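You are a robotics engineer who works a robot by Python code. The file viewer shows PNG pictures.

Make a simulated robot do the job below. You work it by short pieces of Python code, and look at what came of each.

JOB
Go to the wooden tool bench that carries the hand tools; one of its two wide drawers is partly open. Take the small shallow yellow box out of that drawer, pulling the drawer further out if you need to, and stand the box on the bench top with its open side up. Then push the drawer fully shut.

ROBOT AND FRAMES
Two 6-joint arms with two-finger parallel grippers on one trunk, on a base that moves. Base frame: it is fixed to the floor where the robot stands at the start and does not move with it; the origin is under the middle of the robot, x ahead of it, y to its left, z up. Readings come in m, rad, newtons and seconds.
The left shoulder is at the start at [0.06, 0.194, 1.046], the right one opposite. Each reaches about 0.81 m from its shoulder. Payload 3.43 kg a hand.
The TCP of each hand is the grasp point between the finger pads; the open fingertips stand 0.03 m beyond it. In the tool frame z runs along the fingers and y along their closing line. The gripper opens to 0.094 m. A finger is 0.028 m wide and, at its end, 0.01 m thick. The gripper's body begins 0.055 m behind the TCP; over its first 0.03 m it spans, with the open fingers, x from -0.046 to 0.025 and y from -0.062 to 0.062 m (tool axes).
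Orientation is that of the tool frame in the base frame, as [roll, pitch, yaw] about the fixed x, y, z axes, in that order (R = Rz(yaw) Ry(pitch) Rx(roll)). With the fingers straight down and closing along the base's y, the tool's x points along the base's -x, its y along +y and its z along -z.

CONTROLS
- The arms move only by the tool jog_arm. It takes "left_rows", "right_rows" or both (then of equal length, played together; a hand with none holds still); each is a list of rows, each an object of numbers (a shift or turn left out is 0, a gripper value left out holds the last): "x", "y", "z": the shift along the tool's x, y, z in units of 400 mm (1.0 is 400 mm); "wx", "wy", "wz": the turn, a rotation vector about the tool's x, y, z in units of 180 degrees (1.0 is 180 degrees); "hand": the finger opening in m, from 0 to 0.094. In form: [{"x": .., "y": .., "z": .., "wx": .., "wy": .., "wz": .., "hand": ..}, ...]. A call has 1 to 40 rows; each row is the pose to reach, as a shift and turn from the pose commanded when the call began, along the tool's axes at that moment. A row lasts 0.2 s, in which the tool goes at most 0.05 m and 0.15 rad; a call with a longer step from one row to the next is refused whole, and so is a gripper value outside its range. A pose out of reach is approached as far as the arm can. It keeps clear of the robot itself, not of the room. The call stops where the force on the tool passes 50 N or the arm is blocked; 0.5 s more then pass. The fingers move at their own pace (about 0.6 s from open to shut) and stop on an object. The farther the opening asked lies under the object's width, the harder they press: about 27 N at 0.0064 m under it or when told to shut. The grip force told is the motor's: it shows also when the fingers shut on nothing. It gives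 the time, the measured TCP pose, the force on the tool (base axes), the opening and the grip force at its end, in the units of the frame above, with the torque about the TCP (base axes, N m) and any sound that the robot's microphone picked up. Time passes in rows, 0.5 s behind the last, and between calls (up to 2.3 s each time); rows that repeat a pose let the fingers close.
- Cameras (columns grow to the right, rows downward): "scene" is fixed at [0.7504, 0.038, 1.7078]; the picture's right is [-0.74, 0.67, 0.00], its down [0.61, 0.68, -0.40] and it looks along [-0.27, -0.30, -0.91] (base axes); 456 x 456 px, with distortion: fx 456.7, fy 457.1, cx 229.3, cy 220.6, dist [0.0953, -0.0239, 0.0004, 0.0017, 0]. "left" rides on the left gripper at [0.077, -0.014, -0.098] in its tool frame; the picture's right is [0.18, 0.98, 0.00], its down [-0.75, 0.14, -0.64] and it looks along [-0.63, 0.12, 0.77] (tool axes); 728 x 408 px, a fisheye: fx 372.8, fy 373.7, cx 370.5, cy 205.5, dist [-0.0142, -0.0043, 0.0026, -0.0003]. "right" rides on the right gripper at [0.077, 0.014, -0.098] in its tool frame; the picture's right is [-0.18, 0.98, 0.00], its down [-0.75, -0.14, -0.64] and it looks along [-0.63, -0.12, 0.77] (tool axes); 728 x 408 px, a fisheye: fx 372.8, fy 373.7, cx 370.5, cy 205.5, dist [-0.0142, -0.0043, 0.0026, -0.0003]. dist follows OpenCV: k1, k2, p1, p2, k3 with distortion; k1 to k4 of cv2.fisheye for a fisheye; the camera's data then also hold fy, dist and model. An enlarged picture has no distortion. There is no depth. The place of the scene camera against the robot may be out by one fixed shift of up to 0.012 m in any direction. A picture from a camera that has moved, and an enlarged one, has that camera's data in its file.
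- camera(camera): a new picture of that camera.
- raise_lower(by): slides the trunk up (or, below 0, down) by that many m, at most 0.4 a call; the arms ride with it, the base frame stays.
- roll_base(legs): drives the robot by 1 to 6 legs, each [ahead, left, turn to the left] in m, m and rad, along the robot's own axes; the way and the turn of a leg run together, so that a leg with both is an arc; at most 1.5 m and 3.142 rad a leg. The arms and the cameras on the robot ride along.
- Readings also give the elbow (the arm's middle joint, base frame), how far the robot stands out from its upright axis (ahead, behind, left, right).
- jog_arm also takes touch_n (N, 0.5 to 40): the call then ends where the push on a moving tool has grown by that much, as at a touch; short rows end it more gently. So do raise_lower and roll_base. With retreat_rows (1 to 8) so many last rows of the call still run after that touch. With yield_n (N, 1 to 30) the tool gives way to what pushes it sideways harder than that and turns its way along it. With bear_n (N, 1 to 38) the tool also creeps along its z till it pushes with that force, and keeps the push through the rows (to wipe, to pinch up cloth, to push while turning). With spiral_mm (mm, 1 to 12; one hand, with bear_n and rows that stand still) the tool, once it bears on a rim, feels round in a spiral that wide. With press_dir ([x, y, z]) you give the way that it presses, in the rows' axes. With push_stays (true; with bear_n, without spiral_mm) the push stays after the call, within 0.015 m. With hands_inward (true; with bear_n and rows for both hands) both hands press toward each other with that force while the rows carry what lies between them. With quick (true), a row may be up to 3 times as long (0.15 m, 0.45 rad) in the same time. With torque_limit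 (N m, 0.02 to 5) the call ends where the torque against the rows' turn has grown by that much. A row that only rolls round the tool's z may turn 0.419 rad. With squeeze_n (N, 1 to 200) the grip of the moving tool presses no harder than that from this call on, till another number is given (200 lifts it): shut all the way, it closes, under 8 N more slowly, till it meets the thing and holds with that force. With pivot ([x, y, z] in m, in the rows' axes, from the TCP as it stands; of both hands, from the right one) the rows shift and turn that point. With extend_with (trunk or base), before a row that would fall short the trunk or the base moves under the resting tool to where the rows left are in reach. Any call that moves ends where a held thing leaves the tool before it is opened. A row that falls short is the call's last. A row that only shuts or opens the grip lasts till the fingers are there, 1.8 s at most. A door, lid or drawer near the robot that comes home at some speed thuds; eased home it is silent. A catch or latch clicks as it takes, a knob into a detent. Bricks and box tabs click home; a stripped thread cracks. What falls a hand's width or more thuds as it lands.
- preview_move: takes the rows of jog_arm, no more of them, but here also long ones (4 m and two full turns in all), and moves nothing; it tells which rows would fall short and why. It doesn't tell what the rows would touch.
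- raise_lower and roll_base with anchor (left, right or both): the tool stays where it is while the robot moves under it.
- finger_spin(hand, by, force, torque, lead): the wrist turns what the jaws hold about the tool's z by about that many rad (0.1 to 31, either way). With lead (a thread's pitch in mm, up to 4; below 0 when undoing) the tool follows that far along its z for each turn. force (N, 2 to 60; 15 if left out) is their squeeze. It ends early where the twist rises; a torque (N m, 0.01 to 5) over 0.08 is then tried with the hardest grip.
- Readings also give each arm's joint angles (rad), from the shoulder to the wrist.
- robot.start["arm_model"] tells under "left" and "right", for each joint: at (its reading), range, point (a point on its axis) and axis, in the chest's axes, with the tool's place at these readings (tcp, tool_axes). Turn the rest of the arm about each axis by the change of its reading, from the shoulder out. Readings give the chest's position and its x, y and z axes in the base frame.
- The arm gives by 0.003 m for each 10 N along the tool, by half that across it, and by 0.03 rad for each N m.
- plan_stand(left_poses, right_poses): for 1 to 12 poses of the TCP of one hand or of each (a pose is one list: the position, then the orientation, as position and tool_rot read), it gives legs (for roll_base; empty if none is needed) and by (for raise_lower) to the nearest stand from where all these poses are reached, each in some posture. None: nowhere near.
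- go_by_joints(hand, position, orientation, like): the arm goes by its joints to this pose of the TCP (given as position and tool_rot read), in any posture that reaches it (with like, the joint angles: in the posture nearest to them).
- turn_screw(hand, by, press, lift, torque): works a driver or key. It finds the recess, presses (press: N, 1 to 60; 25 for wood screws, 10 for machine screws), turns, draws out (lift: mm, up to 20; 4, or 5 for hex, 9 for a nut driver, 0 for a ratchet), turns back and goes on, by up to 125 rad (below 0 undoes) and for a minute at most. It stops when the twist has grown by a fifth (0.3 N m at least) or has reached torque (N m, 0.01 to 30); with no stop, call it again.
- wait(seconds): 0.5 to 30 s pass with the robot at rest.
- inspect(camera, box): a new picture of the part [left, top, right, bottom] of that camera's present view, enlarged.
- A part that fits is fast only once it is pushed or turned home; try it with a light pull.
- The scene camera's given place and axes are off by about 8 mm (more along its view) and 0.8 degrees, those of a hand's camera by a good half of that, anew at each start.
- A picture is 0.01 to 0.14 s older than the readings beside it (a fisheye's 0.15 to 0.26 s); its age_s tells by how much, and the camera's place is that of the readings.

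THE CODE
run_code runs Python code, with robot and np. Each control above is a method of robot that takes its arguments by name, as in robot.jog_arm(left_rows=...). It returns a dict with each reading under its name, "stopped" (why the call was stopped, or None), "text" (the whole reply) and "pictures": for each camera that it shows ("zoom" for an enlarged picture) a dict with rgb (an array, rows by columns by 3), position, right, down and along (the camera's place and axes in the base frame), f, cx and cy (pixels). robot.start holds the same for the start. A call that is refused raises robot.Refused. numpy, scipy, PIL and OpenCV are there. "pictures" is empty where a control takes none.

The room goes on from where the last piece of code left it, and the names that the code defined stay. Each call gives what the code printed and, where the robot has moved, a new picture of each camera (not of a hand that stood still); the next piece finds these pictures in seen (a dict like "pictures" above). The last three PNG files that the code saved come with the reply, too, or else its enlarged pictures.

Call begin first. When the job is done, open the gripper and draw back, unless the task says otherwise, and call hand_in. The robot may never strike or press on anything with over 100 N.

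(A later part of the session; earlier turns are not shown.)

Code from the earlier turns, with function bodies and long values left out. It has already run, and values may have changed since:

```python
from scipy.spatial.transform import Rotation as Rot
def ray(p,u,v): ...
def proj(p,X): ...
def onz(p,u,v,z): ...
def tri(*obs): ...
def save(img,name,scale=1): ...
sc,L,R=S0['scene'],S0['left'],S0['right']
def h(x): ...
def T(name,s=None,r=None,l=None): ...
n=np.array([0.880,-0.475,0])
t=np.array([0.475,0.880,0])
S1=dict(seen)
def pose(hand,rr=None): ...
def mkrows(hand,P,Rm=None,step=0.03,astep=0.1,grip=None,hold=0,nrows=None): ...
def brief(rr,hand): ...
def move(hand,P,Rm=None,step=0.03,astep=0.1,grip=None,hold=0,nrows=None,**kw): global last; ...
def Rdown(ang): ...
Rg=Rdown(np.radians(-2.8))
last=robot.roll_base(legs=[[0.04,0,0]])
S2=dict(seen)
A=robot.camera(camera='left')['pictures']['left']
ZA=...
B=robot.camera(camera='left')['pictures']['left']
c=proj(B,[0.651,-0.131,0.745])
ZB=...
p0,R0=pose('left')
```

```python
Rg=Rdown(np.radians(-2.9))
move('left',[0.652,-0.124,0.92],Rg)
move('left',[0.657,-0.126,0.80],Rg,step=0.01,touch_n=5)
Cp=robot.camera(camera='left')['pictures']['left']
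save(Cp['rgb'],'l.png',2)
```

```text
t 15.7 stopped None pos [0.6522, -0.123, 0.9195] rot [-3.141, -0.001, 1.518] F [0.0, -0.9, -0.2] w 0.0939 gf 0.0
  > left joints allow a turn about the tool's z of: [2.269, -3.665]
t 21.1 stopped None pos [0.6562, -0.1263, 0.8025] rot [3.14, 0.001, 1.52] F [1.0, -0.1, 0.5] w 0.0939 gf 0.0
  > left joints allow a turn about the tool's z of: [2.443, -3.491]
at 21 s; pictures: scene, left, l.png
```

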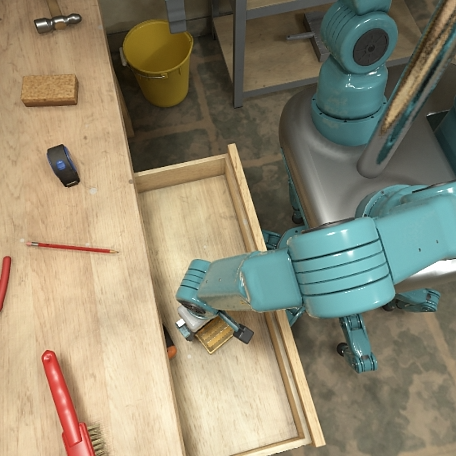

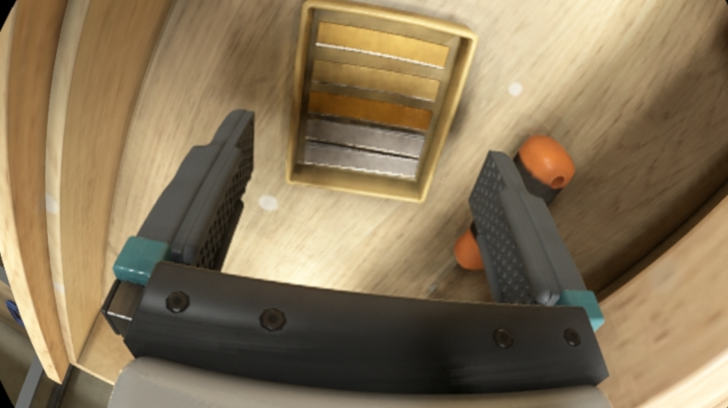

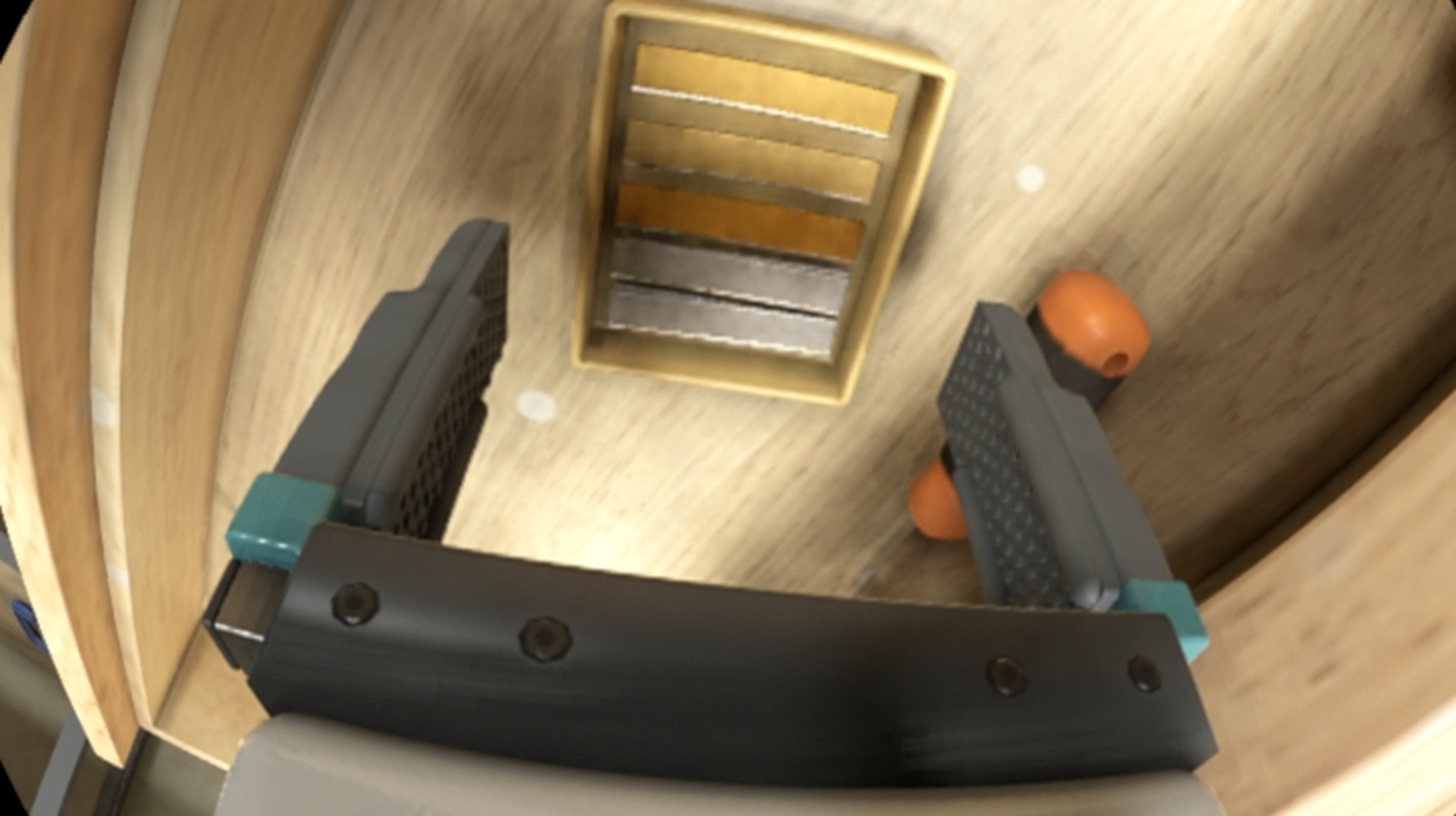

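```python
p0,R0=pose('left')
qs=[(572,366),(607,-2),(957,68),(848,406)]; qa=[(242,492),(283,177),(567,234),(471,528)]
for q,a in zip(qs,qa): print(tri((Cp,h(q[0]),h(q[1])),(ZA,*a)))
print('spot',tri((Cp,h(537),h(405)),(ZA,198,533)),tri((Cp,h(1031),h(177)),(ZA,637,321)))
for z in (0.738,0.743):
    C=np.array([onz(Cp,h(q[0]),h(q[1]),z) for q in qs])
    print((C-p0)@R0,[np.linalg.norm(C[i]-C[(i+1)%4]) for i in range(4)], np.mean(C,0))
zz=robot.inspect(camera='scene',box=[140,250,270,380])
```

```text
(array([ 0.6167, -0.1726,  0.7421]), [0.0007, 0.0007])
(array([ 0.6225, -0.0739,  0.7508]), [0.0003, 0.0003])
(array([ 0.6987, -0.0803,  0.7403]), [0.0011, 0.0011])
(array([ 0.6965, -0.1844,  0.7314]), [0.0005, 0.0005])
spot (array([ 0.6009, -0.206 ,  0.7209]), [0.0005, 0.0005]) (array([ 0.7381, -0.1123,  0.7092]), [0.0005, 0.0005])
[[-0.0508 -0.0382  0.0645]
 [ 0.0488 -0.0381  0.0644]
 [ 0.0483  0.0398  0.0645]
 [-0.0509  0.0404  0.0646]] [np.float64(0.09963814746198826), np.float64(0.07791941427393087), np.float64(0.09922537033483184), np.float64(0.07858007026801458)] [ 0.6572 -0.1276  0.738 ]
[[-0.0469 -0.0375  0.0595]
 [ 0.0497 -0.0374  0.0594]
 [ 0.0491  0.0381  0.0595]
 [-0.047   0.0387  0.0596]] [np.float64(0.09657612694994189), np.float64(0.07552484100183712), np.float64(0.09617603504488614), np.float64(0.07616519410735036)] [ 0.6568 -0.1252  0.743 ]
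at 21 s; pictures: 027_zoom.png
```

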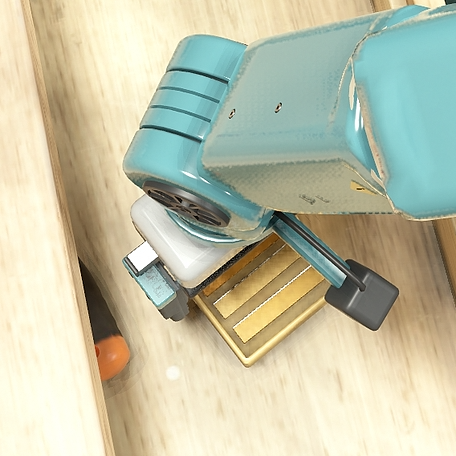

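```python
move('left',[0.6566,-0.1235,0.765],Rg,step=0.005,touch_n=4)
if not last['stopped']:
    move('left',[0.6566,-0.1235,0.742],Rg,step=0.002,touch_n=2.5)
```

```text
t 23.3 stopped None pos [0.6568, -0.1229, 0.7645] rot [3.14, 0.001, 1.52] F [-0.6, 0.6, 0.7] w 0.0939 gf 0.1
  > left joints allow a turn about the tool's z of: [2.618, -3.316]
t 25.6 stopped stopped in row 9 (left hand): the force on the tool changed by as much as was asked; the commanded pose now lies on the row's line, as far along as the tool got pos [0.6556, -0.1233, 0.7502] rot [3.14, 0.001, 1.52] F [0.4, -0.7, 0.2] w 0.0939 gf 0.1
  > left joints allow a turn about the tool's z of: [2.618, -3.316]
  > stopped in row 9 (left hand): the force on the tool changed by as much as was asked; the commanded pose now lies on the row's line, as far along as the tool got
at 26 s; pictures: scene, left
```

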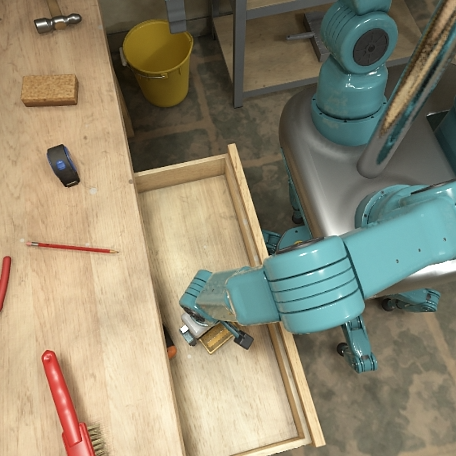

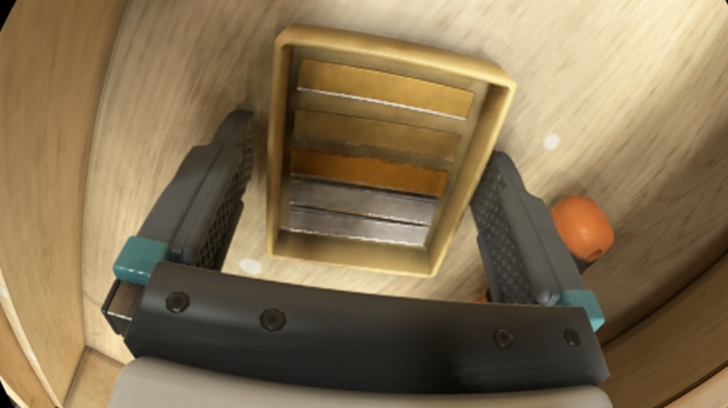

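```python
move('left',[0.6564,-0.1233,0.7525],Rg,hold=1)
w0=robot.wait(seconds=0.6);print(w0['left_contact_force'],w0['left_position'])
last=robot.jog_arm(left_rows=[{'hand':0.0}]*6,squeeze_n=14);brief(last,'left')
```

```text
t 26.1 stopped None pos [0.6568, -0.1238, 0.7535] rot [3.14, 0.001, 1.52] F [0.1, 0.7, 1.0] w 0.0939 gf 0.0
  > left joints allow a turn about the tool's z of: [2.618, -3.316]
[0.2, -0.4, 1.1] [0.6567, -0.1239, 0.7535]
t 29.6 stopped None pos [0.6554, -0.1242, 0.753] rot [-3.134, -0.001, 1.523] F [-0.2, 0.6, 0.3] w 0.0776 gf 12.8
  > left joints allow a turn about the tool's z of: [2.618, -3.316]
at 30 s; pictures: scene, left
```

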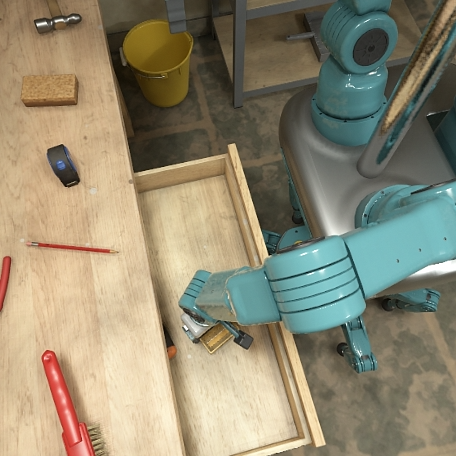

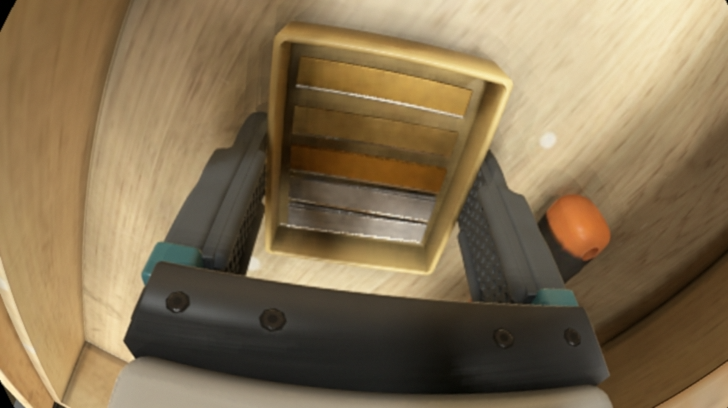

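```python
move('left',[0.653,-0.122,0.785],Rg,step=0.005)
w0=robot.wait(seconds=0.8);print(w0['left_contact_force'],w0['left_ft_torque'],w0['left_gripper_width'])
```

```text
t 31.4 stopped None pos [0.6541, -0.1217, 0.7838] rot [3.136, 0.001, 1.524] F [-0.1, 0.1, -0.6] w 0.0776 gf 13.2
  > left joints allow a turn about the tool's z of: [2.443, -3.316]
[-0.6, -0.8, -0.4] [-0.01, -0.02, 0.01] 0.0776
at 32 s; pictures: scene, left
```

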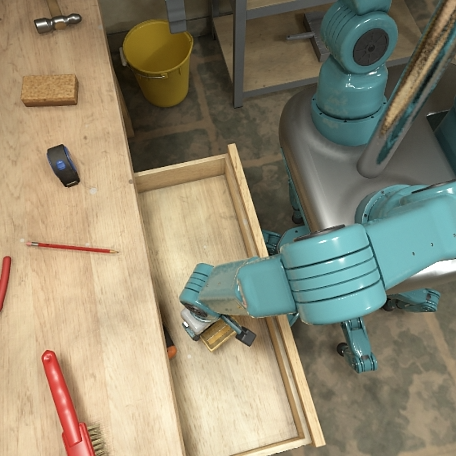

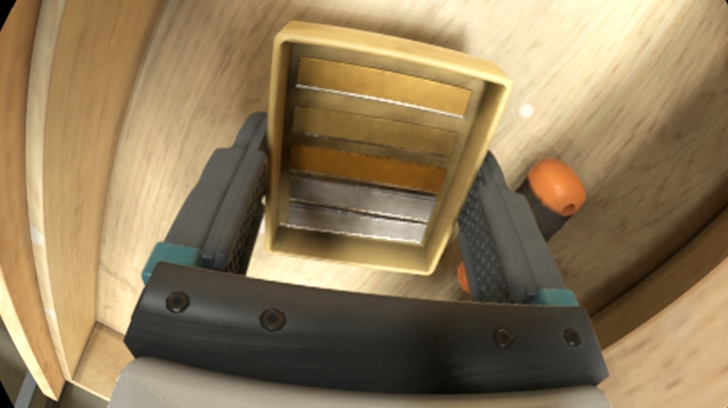

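```python
move('left',[0.642,-0.116,0.83],Rg,step=0.01)
move('left',[0.642,-0.116,0.96],Rg,step=0.015)
place=0.812*n+0.16*t
pv=robot.preview_move(left_rows=mkrows('left',[place[0],place[1],0.955],Rg,step=0.015))['text'];print(pv)
if pv.startswith('every') and not last['stopped']:
    move('left',[place[0],place[1],0.955],Rg,step=0.015)
print(last['left_joint angles'],last['left_elbow'])
```

```text
t 33.7 stopped None pos [0.6421, -0.1163, 0.8314] rot [-3.135, 0.003, 1.515] F [0.9, 0.3, -1.0] w 0.0776 gf 13.4
  > left joints allow a turn about the tool's z of: [2.443, -3.491]
t 35.9 stopped None pos [0.641, -0.1166, 0.9604] rot [-3.14, -0.002, 1.52] F [-0.4, 0.4, -0.2] w 0.0776 gf 12.5
  > left joints allow a turn about the tool's z of: [2.269, -3.665]
every row is in reach
t 39.2 stopped None pos [0.7892, -0.2444, 0.956] rot [3.132, -0.003, 1.521] F [0.0, -1.2, -1.7] w 0.0776 gf 13.2
  > left joints allow a turn about the tool's z of: [2.094, -3.84]
[-0.136, 0.995, 0.0, 0.88, -0.367, 1.328, -0.897] [0.5666, -0.0682, 1.1936]
at 39 s; pictures: scene, left
```

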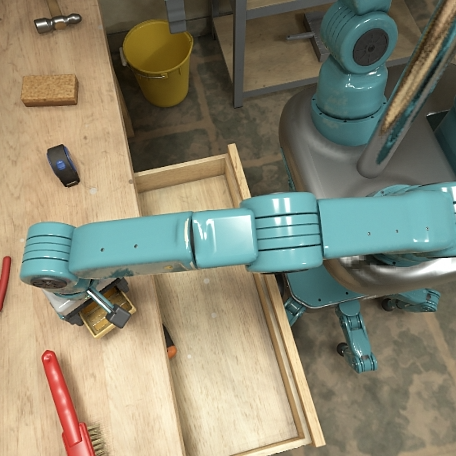

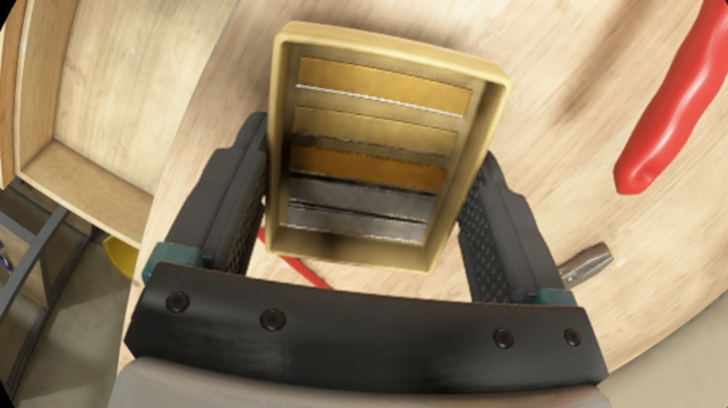

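```python
D=seen['left']
p0,R0=pose('left')
for nm,q,z in [('pencil',(263,236),.884),('pencil2',(325,286),.884),('brush',(620,180),.895),('edge',(200,75),.88),('edge',(155,195),.88)]:
    X=onz(D,*q,z);print(nm,X,X@n,X@t,(X-p0)@R0)
move('left',[place[0],place[1],0.926],Rg,step=0.005,touch_n=4)
if not last['stopped']:
    move('left',[place[0],place[1],0.903],Rg,step=0.002,touch_n=3)
w0=robot.wait(seconds=0.8);print(w0['left_contact_force'],w0['left_ft_torque'],w0['left_position'])
```

```text
pencil [ 0.7331 -0.341   0.884 ] 0.8071024654547351 0.04811901187957889 [-0.0995 -0.0519  0.0712]
pencil2 [ 0.7766 -0.3876  0.884 ] 0.8674622280471956 0.027822561251798696 [-0.1438 -0.0062  0.0715]
brush [ 0.9509 -0.2568  0.895 ] 0.958764021126346 0.22567912690741196 [-0.0045  0.1615  0.0625]
edge [ 0.7012 -0.234   0.88  ] 0.7282389590406035 0.12715661730475475 [ 0.0058 -0.0891  0.0752]
edge [ 0.6562 -0.3187  0.88  ] 0.7288844605417053 0.03124597868395515 [-0.0811 -0.1298  0.0745]
t 41.0 stopped None pos [0.7924, -0.2433, 0.9257] rot [3.138, 0.0, 1.518] F [-0.1, -0.7, -1.1] w 0.0776 gf 13.3
  > left joints allow a turn about the tool's z of: [2.094, -3.84]
t 43.4 stopped stopped in row 10 (left hand): the force on the tool changed by as much as was asked; the commanded pose now lies on the row's line, as far along as the tool got pos [0.7917, -0.2451, 0.9123] rot [-3.138, 0.002, 1.52] F [0.1, 0.2, 0.9] w 0.0776 gf 12.7
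  > left joints allow a turn about the tool's z of: [2.094, -3.84]
  > stopped in row 10 (left hand): the force on the tool changed by as much as was asked; the commanded pose now lies on the row's line, as far along as the tool got
[0.0, 0.2, 0.1] [0.04, 0.03, -0.04] [0.7917, -0.245, 0.9123]
at 44 s; pictures: scene, left
```

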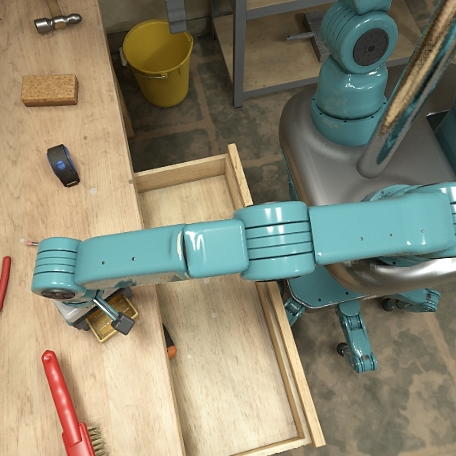

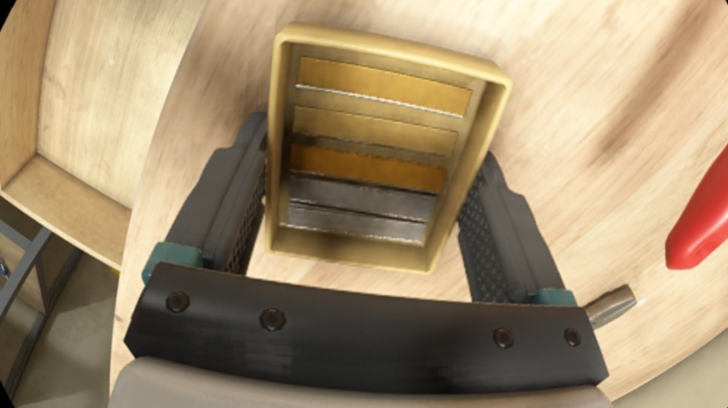

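```python
last=robot.jog_arm(left_rows=[{'hand':0.082},{'hand':0.086},{'hand':0.09},{'hand':0.094},{'hand':0.094},{'hand':0.094}]);brief(last,'left')
p0,R0=pose('left')
move('left',p0+[0,0,0.05],Rg,step=0.008)
move('left',p0+[0,0,0.10]-0.06*n+[0,0.05,0],Rg,step=0.02)
```

```text
t 46.2 stopped None pos [0.7914, -0.2451, 0.9114] rot [-3.137, 0.002, 1.52] F [-0.1, -0.3, 0.4] w 0.0937 gf 0.1
  > left joints allow a turn about the tool's z of: [2.094, -3.84]
t 48.1 stopped None pos [0.7909, -0.2463, 0.9635] rot [-3.138, 0.002, 1.52] F [0.0, 0.0, 0.8] w 0.0937 gf 0.1
  > left joints allow a turn about the tool's z of: [2.094, -3.84]
t 49.9 stopped None pos [0.74, -0.1664, 1.0104] rot [3.136, -0.003, 1.519] F [0.3, -0.4, 0.2] w 0.0937 gf 0.0
  > left joints allow a turn about the tool's z of: [2.094, -3.84]
at 50 s; pictures: scene, left
```

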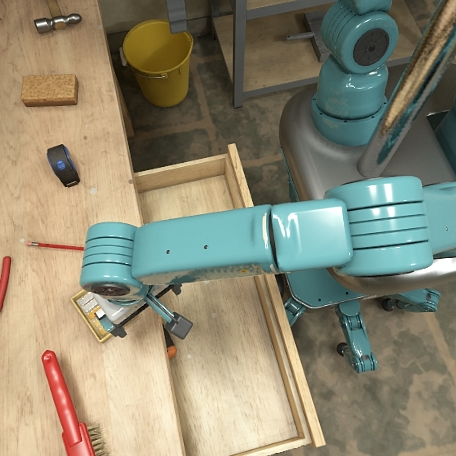

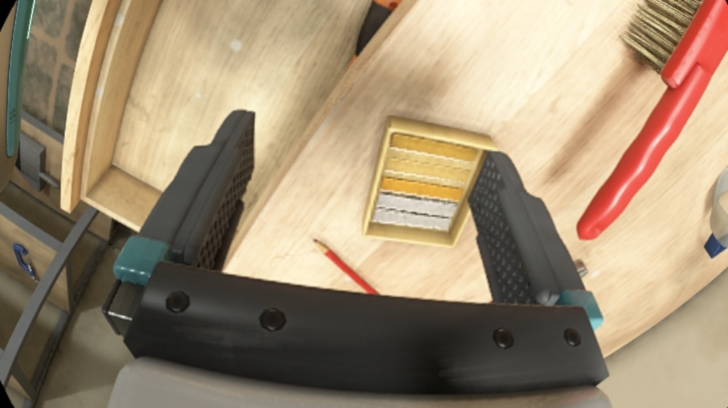

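```python
T('handle R end',None,(982,128),(474,163))
T('handle L end',None,(1098,187),(590,235))
T('front R bottom',None,(606,0),(215,-3))
last=robot.roll_base(legs=[[-0.19,0,0]]);brief(last,'left');print(last['robot x, y, heading'])
hd=-0.488
n=np.array([np.cos(hd),np.sin(hd),0]);t=np.array([-np.sin(hd),np.cos(hd),0]);Zv=np.array([0,0,1.])
def Rpush(deg):
    a=np.radians(deg);z=n*np.cos(a)-Zv*np.sin(a);y=t;x=np.cross(y,z);return np.stack([x,y,z],1)
def W(nn,tt,z): return nn*n+tt*t+z*Zv
for deg in (30,40):
  for nn in (0.42,0.55,0.73):
    print(deg,nn,robot.preview_move(left_rows=mkrows('left',W(nn,0.24,0.795),Rpush(deg),nrows=5))['text'])
```

```text
handle R end [ 0.4839 -0.1429  0.7585] [0.0022, 0.0022]
     hands only (array([ 0.4839, -0.1429,  0.7585]), [0.0022, 0.0022])
handle L end [ 0.5352 -0.0538  0.7547] [0.0003, 0.0003]
     hands only (array([ 0.5352, -0.0538,  0.7547]), [0.0003, 0.0003])
front R bottom [ 0.3602 -0.3661  0.7553] [0.0019, 0.0019]
     hands only (array([ 0.3602, -0.3661,  0.7553]), [0.0019, 0.0019])
t 53.5 stopped None pos [0.5731, -0.0799, 1.0097] rot [3.136, -0.003, 1.517] F [-0.2, -0.4, 0.5] w 0.0937 gf 0.1
[0.0023, -0.0033, -0.492]
30 0.42 left hand would fall short: row 3, 4, 5 (row 3: the arm can't take that pose from this posture; short by 0.03 m and 0.192 rad; the last pose is in reach with the trunk moved by 0.05 m; with extend_with the robot looks for a place from which the rows are in reach)
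30 0.55 left hand would fall short: row 3, 4, 5 (row 3: the arm can't take that pose from this posture; short by 0.013 m and 0.087 rad; another posture of the arm reaches the last pose; with extend_with the robot looks for a place from which the rows are in reach)
30 0.73 left hand would fall short: row 4, 5 (row 4: the arm can't take that pose from this posture; short by 0.036 m and 0.192 rad; another posture of the arm reaches the last pose; with extend_with the robot looks for a place from which the rows are in reach)
40 0.42 left hand would fall short: row 3, 4, 5 (row 3: the arm can't take that pose from this posture; short by 0.014 m and 0.07 rad; the last pose is in reach with the trunk moved by 0.05 m; with extend_with the robot looks for a place from which the rows are in reach)
40 0.55 left hand would fall short: row 4, 5 (row 4: the arm can't take that pose from this posture; short by 0.041 m and 0.262 rad; another posture of the arm reaches the last pose; with extend_with the robot looks for a place from which the rows are in reach)
40 0.73 every row is in reach
at 54 s; pictures: scene, right, left
```

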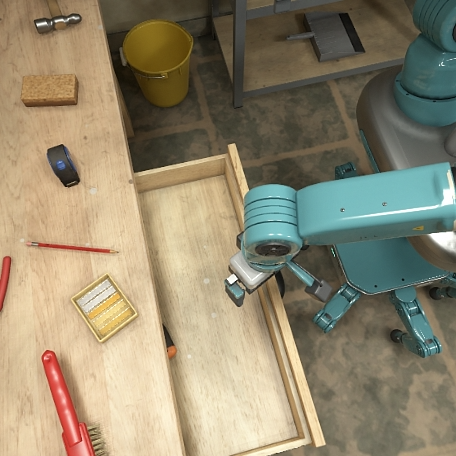

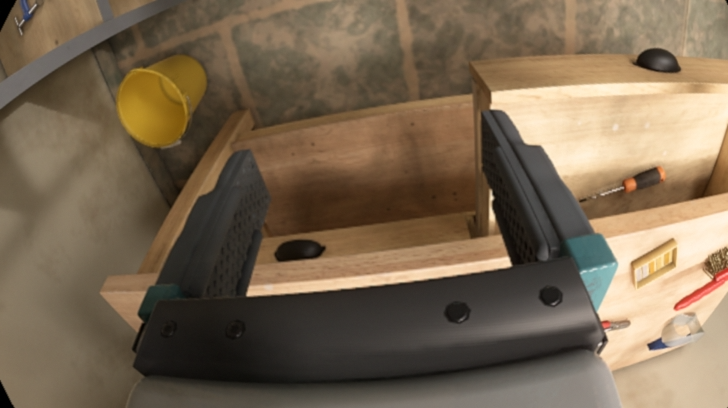

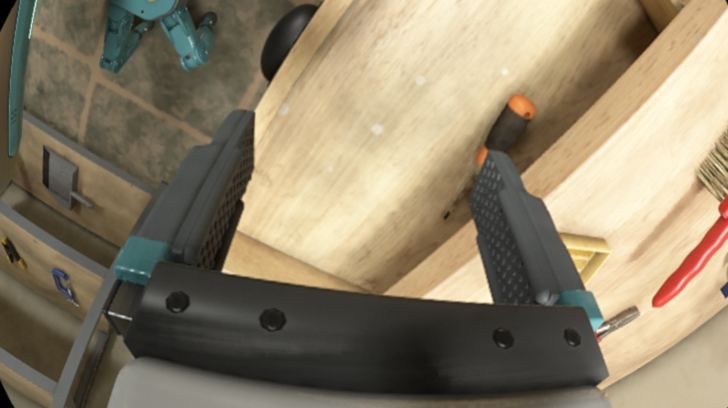

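```python
S3=dict(seen)
for a,b in [((h(143),h(273)),(275,254)),((h(228),h(288)),(326,249))]:
    X,e=tri((R,*a),(S3['right'],*b));print(X,e,X@n,X@t)
    for p,q in((R,a),(S3['right'],b)):
        X=onz(p,*q,0.757);print('   ',X@n,X@t)
for P in ([0.4839,-0.1429,0.7585],[0.5352,-0.0538,0.7547]): print(np.array(P)@n,np.array(P)@t)
for q in [(200,75),(155,195)]:
    X=onz(D,*q,0.88);print('edge',X@n)
AM=robot.start['arm_model']['left']
def fk(q):
    Rm=np.eye(3);p=np.zeros(3);pts=[]
    for i in range(7):
        ax=np.array(AM['axis'][i]);pt=np.array(AM['point'][i]);pts.append(Rm@pt+p)
        if np.linalg.norm(ax)<.5: continue
        Ri=Rot.from_rotvec(ax/np.linalg.norm(ax)*(q[i]-AM['at'][i])).as_matrix()
        p=p+Rm@(pt-Ri@pt);Rm=Rm@Ri
    return Rm@np.array(AM['tcp'])+p,Rm@np.array(AM['tool_axes']).T,pts
from scipy.optimize import least_squares
idx=[0,1,3,4,5,6];rg=np.array(AM['range'])
def ik(P,Rm,q0,cp,cR):
    Pc=cR.T@(P-cp);Rc=cR.T@Rm
    def f(x):
        q=np.zeros(7);q[idx]=x;p,Rr,_=fk(q);return np.r_[p-Pc,0.3*Rot.from_matrix(Rc.T@Rr).as_rotvec()]
    s=least_squares(f,np.clip(np.array(q0)[idx],rg[idx,0]+1e-3,rg[idx,1]-1e-3),bounds=(rg[idx,0],rg[idx,1]))
    q=np.zeros(7);q[idx]=s.x;return q,np.linalg.norm(s.fun)
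cp=np.array(last['chest position']);cR=np.array(last['chest axes']).T
print(cp+cR@fk(last['left_joint angles'])[0],last['left_position'])
for dz in (-0.15,-0.25):
  q=last['left_joint angles']
  for nn,deg in [(0.46,65),(0.5,62),(0.55,58),(0.6,52),(0.65,46),(0.7,40),(0.76,36)]:
    Rm=Rpush(deg);P=W(nn,0.25,0.755)-0.03*Rm[:,2]
    q,e=ik(P,Rm,q,cp+[0,0,dz],cR);print(dz,nn,deg,q,round(e,4))
```

```text
[ 0.4382 -0.8604  0.7451] [0.0007, 0.0007] 0.7904876948424112 -0.5544995058045148
    0.7800210590646404 -0.542419237512297
    0.7794143708486171 -0.5479990459155695
[ 0.4843 -0.7647  0.7477] [0.0042, 0.0042] 0.7863271203623472 -0.4483967070347641
    0.7739322516728692 -0.43787986733388784
    0.7825551569930773 -0.4475469436557708
0.4944156221428537 0.10066187252924992
0.4979520422862057 0.20341397096314906
edge 0.7290968783249536
edge 0.7290750922513219
[ 0.5746 -0.0797  1.0097] [0.5731, -0.0799, 1.0097]
-0.15 0.46 65 [ 0.0964  0.243   0.      2.3046 -1.2069  0.2923  0.9525] 0.0
-0.15 0.5 62 [ 0.0938  0.3233  0.      2.1993 -1.2815  0.2728  1.0197] 0.0
-0.15 0.55 58 [ 0.0925  0.4232  0.      2.0626 -1.384   0.2483  1.1106] 0.0
-0.15 0.6 52 [ 0.098   0.5211  0.      1.9448 -1.7426  0.2147  1.4512] 0.0
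-0.15 0.65 46 [ 0.1039  0.626   0.      1.8102 -2.1255  0.2071  1.816 ] 0.0
-0.15 0.7 40 [ 0.11    0.7401  0.      1.6531 -2.4517  0.2166  2.1244] 0.0
-0.15 0.76 36 [ 0.1081  0.8947  0.      1.3777 -2.3448  0.1615  2.0051] 0.0
-0.25 0.46 65 [-0.019   0.0374  0.      2.1568 -0.62    0.582   0.4056] 0.0
-0.25 0.5 62 [-0.0113  0.1287  0.      2.0636 -0.6547  0.532   0.4279] 0.0
-0.25 0.55 58 [-0.0021  0.2406  0.      1.9408 -0.6988  0.4727  0.4559] 0.0
-0.25 0.6 52 [ 0.0106  0.3427  0.      1.8405 -0.8154  0.3724  0.5531] 0.0
-0.25 0.65 46 [ 0.0231  0.4518  0.      1.724  -0.9769  0.2838  0.6954] 0.0
-0.25 0.7 40 [ 0.0352  0.5699  0.      1.5856 -1.2005  0.2108  0.9004] 0.0
-0.25 0.76 36 [ 0.0407  0.7385  0.      1.3196 -1.0208  0.2012  0.7034] 0.0
at 54 s; pictures: none, as the robot has not moved
```

```python
def tipP(nn,tt,z,deg):
    Rm=Rpush(deg);return W(nn,tt,z)-0.03*Rm[:,2],Rm
for dz in (0,-0.08):
  q=[0.1,0.6,0,2.0,0.3,-0.6,-0.3]
  for nn,z,deg in [(0.56,1.02,20),(0.47,0.95,25),(0.47,0.85,28),(0.47,0.755,30),(0.55,0.755,27),(0.65,0.75,20),(0.72,0.745,15),(0.79,0.745,15)]:
    P,Rm=tipP(nn,0.245,z,deg)
    q,e=ik(P,Rm,q,cp+[0,0,dz],cR);pts=fk(q)[2];el=cp+[0,0,dz]+cR@pts[3];wr=cp+[0,0,dz]+cR@pts[5]
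    print(dz,nn,z,deg,q,round(e,4),'elbow',round(el@n,2),round(el@t,2),round(el[2],2),'wrist',round(wr@n,2),round(wr[2],2))
print(last['left_joint angles'])
```

```text
0 0.56 1.02 20 [ 0.1086  0.2477  0.      2.4013  0.0251 -0.7526 -0.3822] 0.0 elbow 0.18 0.31 1.32 wrist 0.34 1.1
0 0.47 0.95 25 [ 0.2465  0.2924  0.      2.5656 -0.1137 -0.8357 -0.3432] 0.0388 elbow 0.19 0.32 1.31 wrist 0.3 1.06
0 0.47 0.85 28 [ 0.3811  0.7177  0.      2.5656 -0.1958 -1.2472 -0.4177] 0.0185 elbow 0.28 0.35 1.22 wrist 0.28 0.95
0 0.47 0.755 30 [ 0.4903  1.0405  0.      2.4522 -0.2606 -1.4212 -0.4983] 0.0 elbow 0.32 0.37 1.12 wrist 0.27 0.87
0 0.55 0.755 27 [ 0.3844  1.0499  0.      2.202  -0.2    -1.2396 -0.412 ] 0.0 elbow 0.34 0.34 1.13 wrist 0.34 0.86
0 0.65 0.75 20 [ 0.3244  1.1818  0.      1.8106 -0.2105 -1.099  -0.3368] 0.0 elbow 0.36 0.32 1.1 wrist 0.43 0.83
0 0.72 0.745 15 [ 0.2971  1.3231  0.      1.4641 -0.2376 -0.9806 -0.2762] 0.0 elbow 0.37 0.3 1.06 wrist 0.49 0.81
0 0.79 0.745 15 [ 0.2577  1.4658  0.      1.0421 -0.2462 -0.7049 -0.2112] 0.0 elbow 0.37 0.27 1.02 wrist 0.56 0.81
-0.08 0.56 1.02 20 [ 0.0092  0.0451  0.      2.3039  0.2513 -0.463  -0.5577] 0.0 elbow 0.11 0.3 1.26 wrist 0.34 1.1
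-0.08 0.47 0.95 25 [ 0.1009 -0.0443  0.      2.5656  0.1161 -0.5114 -0.4575] 0.0216 elbow 0.09 0.31 1.27 wrist 0.28 1.06
-0.08 0.47 0.85 28 [ 0.2529  0.3428  0.      2.5656 -0.0898 -0.8433 -0.3647] 0.0337 elbow 0.2 0.33 1.22 wrist 0.3 0.97
-0.08 0.47 0.755 30 [ 0.383   0.7453  0.      2.5656 -0.1772 -1.245  -0.429 ] 0.0119 elbow 0.29 0.35 1.13 wrist 0.28 0.87
-0.08 0.55 0.755 27 [ 0.2963  0.7846  0.      2.3445 -0.1217 -1.1192 -0.3861] 0.0 elbow 0.3 0.33 1.13 wrist 0.34 0.86
-0.08 0.65 0.75 20 [ 0.2555  0.9497  0.      1.9659 -0.1432 -1.0212 -0.3359] 0.0 elbow 0.34 0.31 1.09 wrist 0.43 0.83
-0.08 0.72 0.745 15 [ 0.2377  1.099   0.      1.6461 -0.1733 -0.9349 -0.2918] 0.0 elbow 0.36 0.3 1.05 wrist 0.49 0.81
-0.08 0.79 0.745 15 [ 0.2057  1.2349  0.      1.264  -0.1705 -0.6896 -0.2555] 0.0 elbow 0.37 0.28 1.01 wrist 0.56 0.81
[-0.11, 0.609, 0.0, 1.374, -0.377, 1.222, -0.88]
at 54 s; pictures: none, as the robot has not moved
```

```python
for dz in (0.05,0.1):
  q=[0.1,0.6,0,2.0,0.3,-0.6,-0.3]
  for nn,z,deg in [(0.58,1.02,25),(0.52,0.92,32),(0.475,0.86,36),(0.465,0.82,36),(0.465,0.755,32),(0.55,0.755,27),(0.65,0.75,20),(0.72,0.745,15),(0.79,0.745,15)]:
    P,Rm=tipP(nn,0.245,z,deg)
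    q,e=ik(P,Rm,q,cp+[0,0,dz],cR);pts=fk(q)[2];el=cp+[0,0,dz]+cR@pts[3];wr=cp+[0,0,dz]+cR@pts[5]
    print(dz,nn,z,deg,q,round(e,4),'elbow',round(el@n,2),round(el@t,2),round(el[2],2),'wrist',round(wr@n,2),round(wr[2],2))
```

```text
0.05 0.58 1.02 25 [ 0.1336  0.3955  0.      2.3131  0.0377 -0.7312 -0.3991] 0.0 elbow 0.22 0.31 1.35 wrist 0.37 1.12
0.05 0.52 0.92 32 [ 0.2527  0.5832  0.      2.4703 -0.0416 -0.9631 -0.4012] 0.0 elbow 0.26 0.33 1.31 wrist 0.32 1.04
0.05 0.475 0.86 36 [ 0.356   0.7501  0.      2.5435 -0.1008 -1.1383 -0.4409] 0.0 elbow 0.29 0.34 1.26 wrist 0.28 1.0
0.05 0.465 0.82 36 [ 0.4267  0.9073  0.      2.506  -0.1581 -1.255  -0.4733] 0.0 elbow 0.31 0.36 1.22 wrist 0.27 0.96
0.05 0.465 0.755 32 [ 0.547   1.182   0.      2.343  -0.2918 -1.4164 -0.5297] 0.0 elbow 0.33 0.37 1.12 wrist 0.27 0.88
0.05 0.55 0.755 27 [ 0.4365  1.2053  0.      2.0799 -0.2471 -1.2706 -0.4265] 0.0 elbow 0.35 0.34 1.13 wrist 0.34 0.86
0.05 0.65 0.75 20 [ 0.366   1.3284  0.      1.6779 -0.2529 -1.1139 -0.334 ] 0.0 elbow 0.36 0.31 1.1 wrist 0.43 0.83
0.05 0.72 0.745 15 [ 0.3332  1.4739  0.      1.3042 -0.2812 -0.975  -0.2586] 0.0 elbow 0.37 0.29 1.06 wrist 0.49 0.81
0.05 0.79 0.745 15 [ 0.2895  1.6444  0.      0.8138 -0.3112 -0.6624 -0.1599] 0.0 elbow 0.37 0.26 1.01 wrist 0.56 0.81
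0.1 0.58 1.02 25 [ 0.1887  0.5491  0.      2.3121 -0.033  -0.8836 -0.372 ] 0.0 elbow 0.26 0.31 1.37 wrist 0.37 1.12
0.1 0.52 0.92 32 [ 0.3143  0.767   0.      2.4179 -0.0986 -1.0942 -0.4103] 0.0 elbow 0.3 0.34 1.31 wrist 0.32 1.04
0.1 0.475 0.86 36 [ 0.4225  0.9387  0.      2.4554 -0.1555 -1.2362 -0.469 ] 0.0 elbow 0.32 0.36 1.26 wrist 0.28 1.0
0.1 0.465 0.82 36 [ 0.492   1.0828  0.      2.3937 -0.2114 -1.3136 -0.5054] 0.0 elbow 0.33 0.37 1.21 wrist 0.27 0.96
0.1 0.465 0.755 32 [ 0.6067  1.3322  0.      2.1943 -0.3437 -1.4108 -0.5516] 0.0 elbow 0.33 0.38 1.12 wrist 0.27 0.88
0.1 0.55 0.755 27 [ 0.4862  1.3545  0.      1.9342 -0.2939 -1.272  -0.4347] 0.0 elbow 0.35 0.34 1.13 wrist 0.34 0.86
0.1 0.65 0.75 20 [ 0.4062  1.4785  0.      1.5144 -0.2973 -1.1025 -0.3238] 0.0 elbow 0.36 0.31 1.1 wrist 0.43 0.83
0.1 0.72 0.745 15 [ 0.3684  1.6406  0.      1.0929 -0.3323 -0.9365 -0.2267] 0.0 elbow 0.36 0.28 1.05 wrist 0.49 0.81
0.1 0.79 0.745 15 [ 0.3205  1.9821  0.      0.2332 -0.5257 -0.4473  0.0657] 0.0014 elbow 0.33 0.22 0.97 wrist 0.56 0.81
at 54 s; pictures: none, as the robot has not moved
```

```python
last=robot.raise_lower(by=0.06);brief(last,'left')
last=robot.jog_arm(left_rows=[{'hand':0.0}]*4);brief(last,'left')
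cp=np.array(last['chest position']);cR=np.array(last['chest axes']).T
P,Rm=tipP(0.60,0.245,1.08,22)
q,e=ik(P,Rm,[0.1,0.4,0,2.3,0.0,-0.7,-0.4],cp,cR);print(q,e)
last=robot.go_by_joints(hand='left',position=[float(v) for v in P],orientation=[float(v) for v in Rot.from_matrix(Rm).as_euler('xyz')],like=[float(v) for v in q])
brief(last,'left');print(last['left_joint angles'],last['chest position'])
pc=robot.camera(camera='left')
```

```text
t 54.9 stopped None pos [0.5744, -0.0803, 1.0696] rot [3.138, -0.003, 1.517] F [0.9, -0.4, 0.5] w 0.0937 gf 0.1
t 59.2 stopped None pos [0.5744, -0.0786, 1.0706] rot [3.136, -0.003, 1.517] F [-1.2, 0.0, -0.7] w 0.0001 gf 21.2
  > left joints allow a turn about the tool's z of: [2.094, -3.84]
[ 0.0806  0.3213  0.      2.2287  0.0959 -0.6226 -0.4318] 4.0620151086107475e-12
t 61.9 stopped None pos [0.6205, -0.0513, 1.0914] rot [-3.138, 1.19, 2.654] F [-0.9, -0.3, 0.0] w 0.0001 gf 21.0
[0.089, 0.323, 0.0, 2.231, 0.073, -0.627, -0.415] [0.0026, -0.0, 1.1044]
at 62 s; pictures: scene, right, left
```

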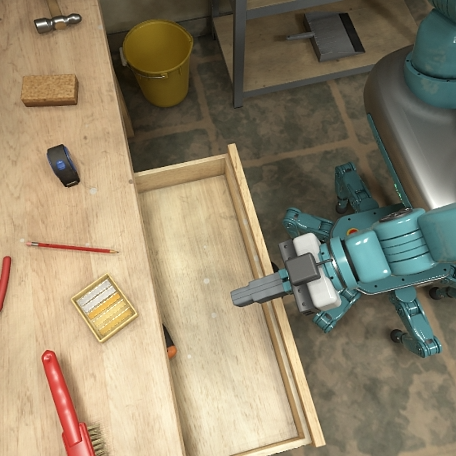

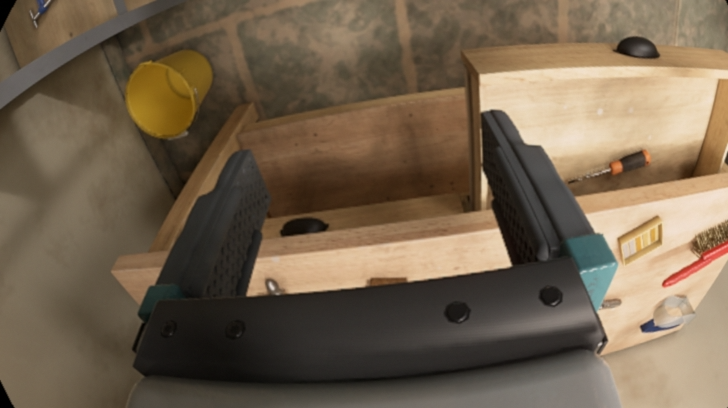

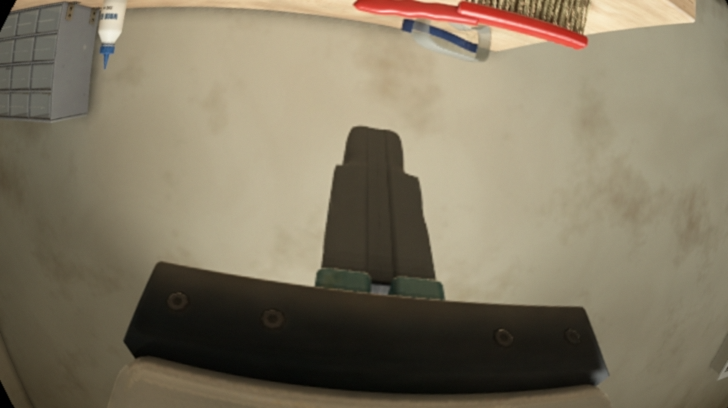

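```python
for nn,z,deg in [(0.52,0.94,32),(0.475,0.865,36),(0.466,0.82,36),(0.466,0.755,32)]:
    P,Rm=tipP(nn,0.245,z,deg)
    pv=robot.preview_move(left_rows=mkrows('left',P,Rm,step=0.015))['text'];print(pv)
    if not pv.startswith('every'): break
    move('left',P,Rm,step=0.015 if z>0.85 else 0.008,**({} if z>0.85 else {'touch_n':5}))
    if last['stopped']: break
print(last['left_joint angles'],last['chest position'])
```

```text
every row is in reach
t 64.6 stopped None pos [0.5495, -0.0174, 0.9559] rot [3.133, 1.008, 2.649] F [-0.3, 0.3, -0.5] w 0.0001 gf 21.1
  > left joints allow a turn about the tool's z of: [2.618, -3.316]
every row is in reach
t 66.2 stopped None pos [0.5154, 0.0074, 0.8816] rot [-3.129, 0.943, 2.664] F [-0.1, 0.1, -0.8] w 0.0001 gf 21.4
  > left joints allow a turn about the tool's z of: [2.443, -3.316]
every row is in reach
t 68.4 stopped None pos [0.5036, 0.008, 0.8384] rot [3.139, 0.945, 2.65] F [-0.8, -0.5, -0.1] w 0.0001 gf 21.0
  > left joints allow a turn about the tool's z of: [2.443, -3.491]
every row is in reach
t 71.5 stopped None pos [0.5043, 0.0097, 0.7713] rot [3.132, 1.01, 2.648] F [0.4, 0.0, 0.0] w 0.0001 gf 21.6
  > left joints allow a turn about the tool's z of: [2.443, -3.491]
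[0.55, 1.204, 0.0, 2.313, -0.288, -1.408, -0.532] [0.0017, -0.0019, 1.106]
at 72 s; pictures: scene, left
```

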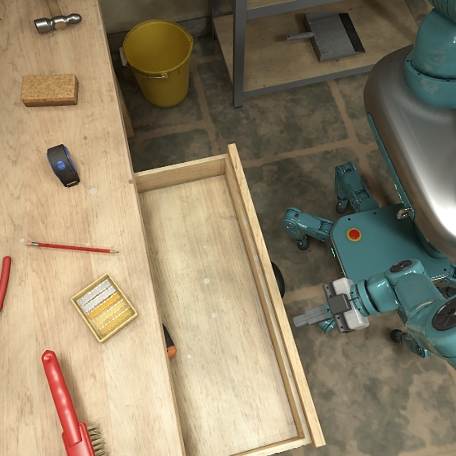

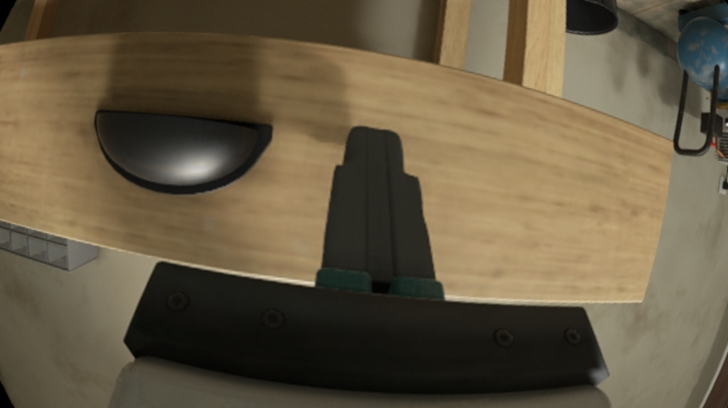

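```python
def tip():
    p0,R0=pose('left');X=p0+0.03*R0[:,2];return np.array([X@n,X@t,X[2]])
def push(nn,z,deg,tn=20,step=0.005):
    P,Rm=tipP(nn,0.245,z,deg)
    move('left',P,Rm,step=step,touch_n=tn)
    print('tip',tip(),'Fn',np.array(last['left_contact_force'])@n)
push(0.545,0.755,28)
```

```text
t 75.2 stopped None pos [0.5725, -0.0266, 0.7699] rot [-3.129, 1.082, 2.664] F [-0.9, -0.1, -1.0] w 0.0001 gf 20.9
  > left joints allow a turn about the tool's z of: [2.443, -3.316]
tip [0.5446 0.2448 0.7558] Fn -0.7480590823465585
at 75 s; pictures: scene, left
```

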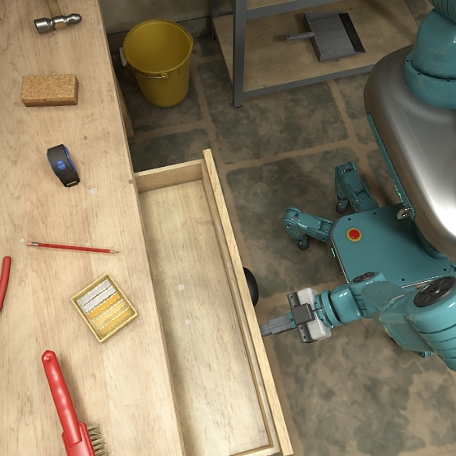

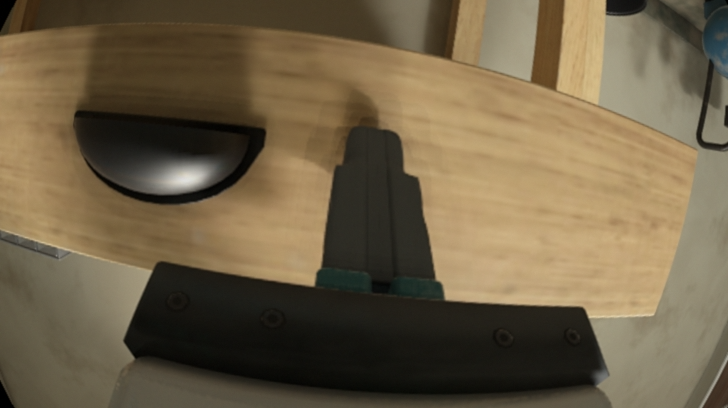

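```python
push(0.635,0.752,20,tn=15)
if not last['stopped']: push(0.715,0.749,14,tn=15)
print(last['left_joint angles'],last['chest position'])
```

```text
t 79.2 stopped None pos [0.6527, -0.0669, 0.7606] rot [3.138, 1.223, 2.649] F [0.5, -0.3, 0.6] w 0.0001 gf 21.2
  > left joints allow a turn about the tool's z of: [2.618, -3.316]
tip [0.6361 0.2469 0.7504] Fn 0.5822942572605925
t 82.8 stopped None pos [0.7207, -0.1074, 0.7589] rot [3.139, 1.326, 2.652] F [0.5, 0.1, 0.1] w 0.0001 gf 21.1
  > left joints allow a turn about the tool's z of: [2.618, -3.142]
tip [0.716  0.2431 0.7516] Fn 0.394750144309025
[0.34, 1.489, 0.0, 1.306, -0.29, -1.007, -0.26] [0.0019, -0.0006, 1.1051]
at 83 s; pictures: scene, left
```

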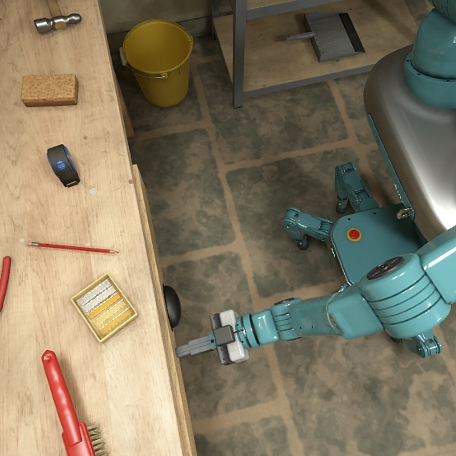

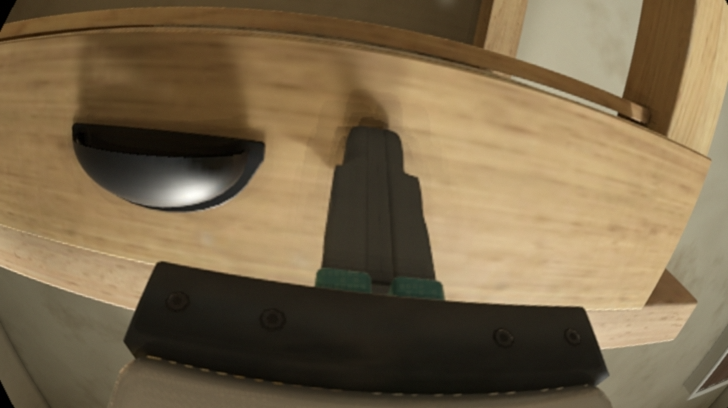

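```python
P,Rm=tipP(0.80,0.245,0.749,14)
print(robot.preview_move(left_rows=mkrows('left',P,Rm,step=0.003))['text'])
push(0.80,0.749,14,tn=12,step=0.003)
w0=robot.wait(seconds=0.6);print(w0['left_contact_force'],w0['left_ft_torque'],w0['left_position'])
```

```text
every row is in reach
t 88.5 stopped stopped in row 26 (left hand): the force on the tool changed by as much as was asked; the commanded pose now lies on the row's line, as far along as the tool got pos [0.7778, -0.1341, 0.7551] rot [-3.139, 1.326, 2.655] F [-2.3, 1.9, 0.3] w 0.0001 gf 21.1
  > left joints allow a turn about the tool's z of: [2.793, -3.142]
  > heard: click
  > stopped in row 26 (left hand): the force on the tool changed by as much as was asked; the commanded pose now lies on the row's line, as far along as the tool got
tip [0.779  0.2462 0.7478] Fn -2.9223609302357634
[-2.6, 1.4, -1.4] [0.02, 0.0, -0.01] [0.7777, -0.1341, 0.7553]
at 89 s; pictures: scene, left
```

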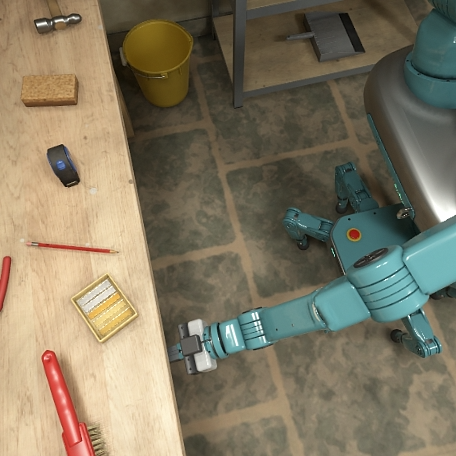

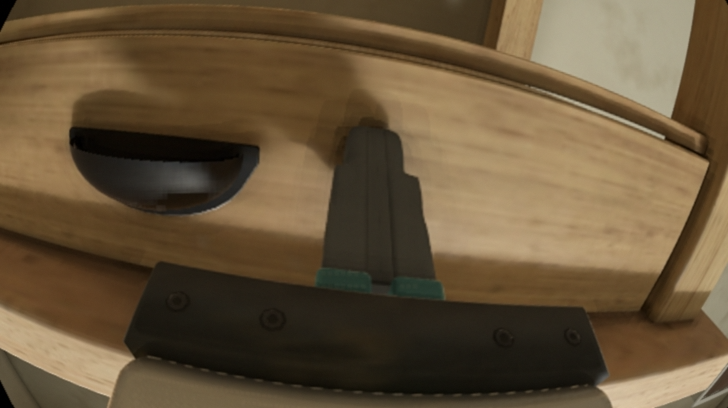

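```python
P,Rm=tipP(0.72,0.245,0.749,14);move('left',P,Rm,step=0.008)
P,Rm=tipP(0.58,0.20,0.76,25);move('left',P,Rm,step=0.015)
robot.wait(seconds=2)
E=robot.camera(camera='left')['pictures']['left'];F=robot.camera(camera='right')['pictures']['right']
save(E['rgb'],'l.png',2)
zr=robot.inspect(camera='right',box=[400,150,520,270])
```

```text
t 91.1 stopped None pos [0.7267, -0.1094, 0.7562] rot [3.139, 1.325, 2.654] F [0.1, 0.2, 0.2] w 0.0001 gf 20.9
  > left joints allow a turn about the tool's z of: [2.618, -3.142]
t 93.7 stopped None pos [0.5815, -0.0825, 0.7729] rot [3.133, 1.136, 2.648] F [-0.4, -0.1, -0.1] w 0.0001 gf 20.7
  > left joints allow a turn about the tool's z of: [2.618, -3.316]
at 96 s; pictures: scene, left, l.png
```

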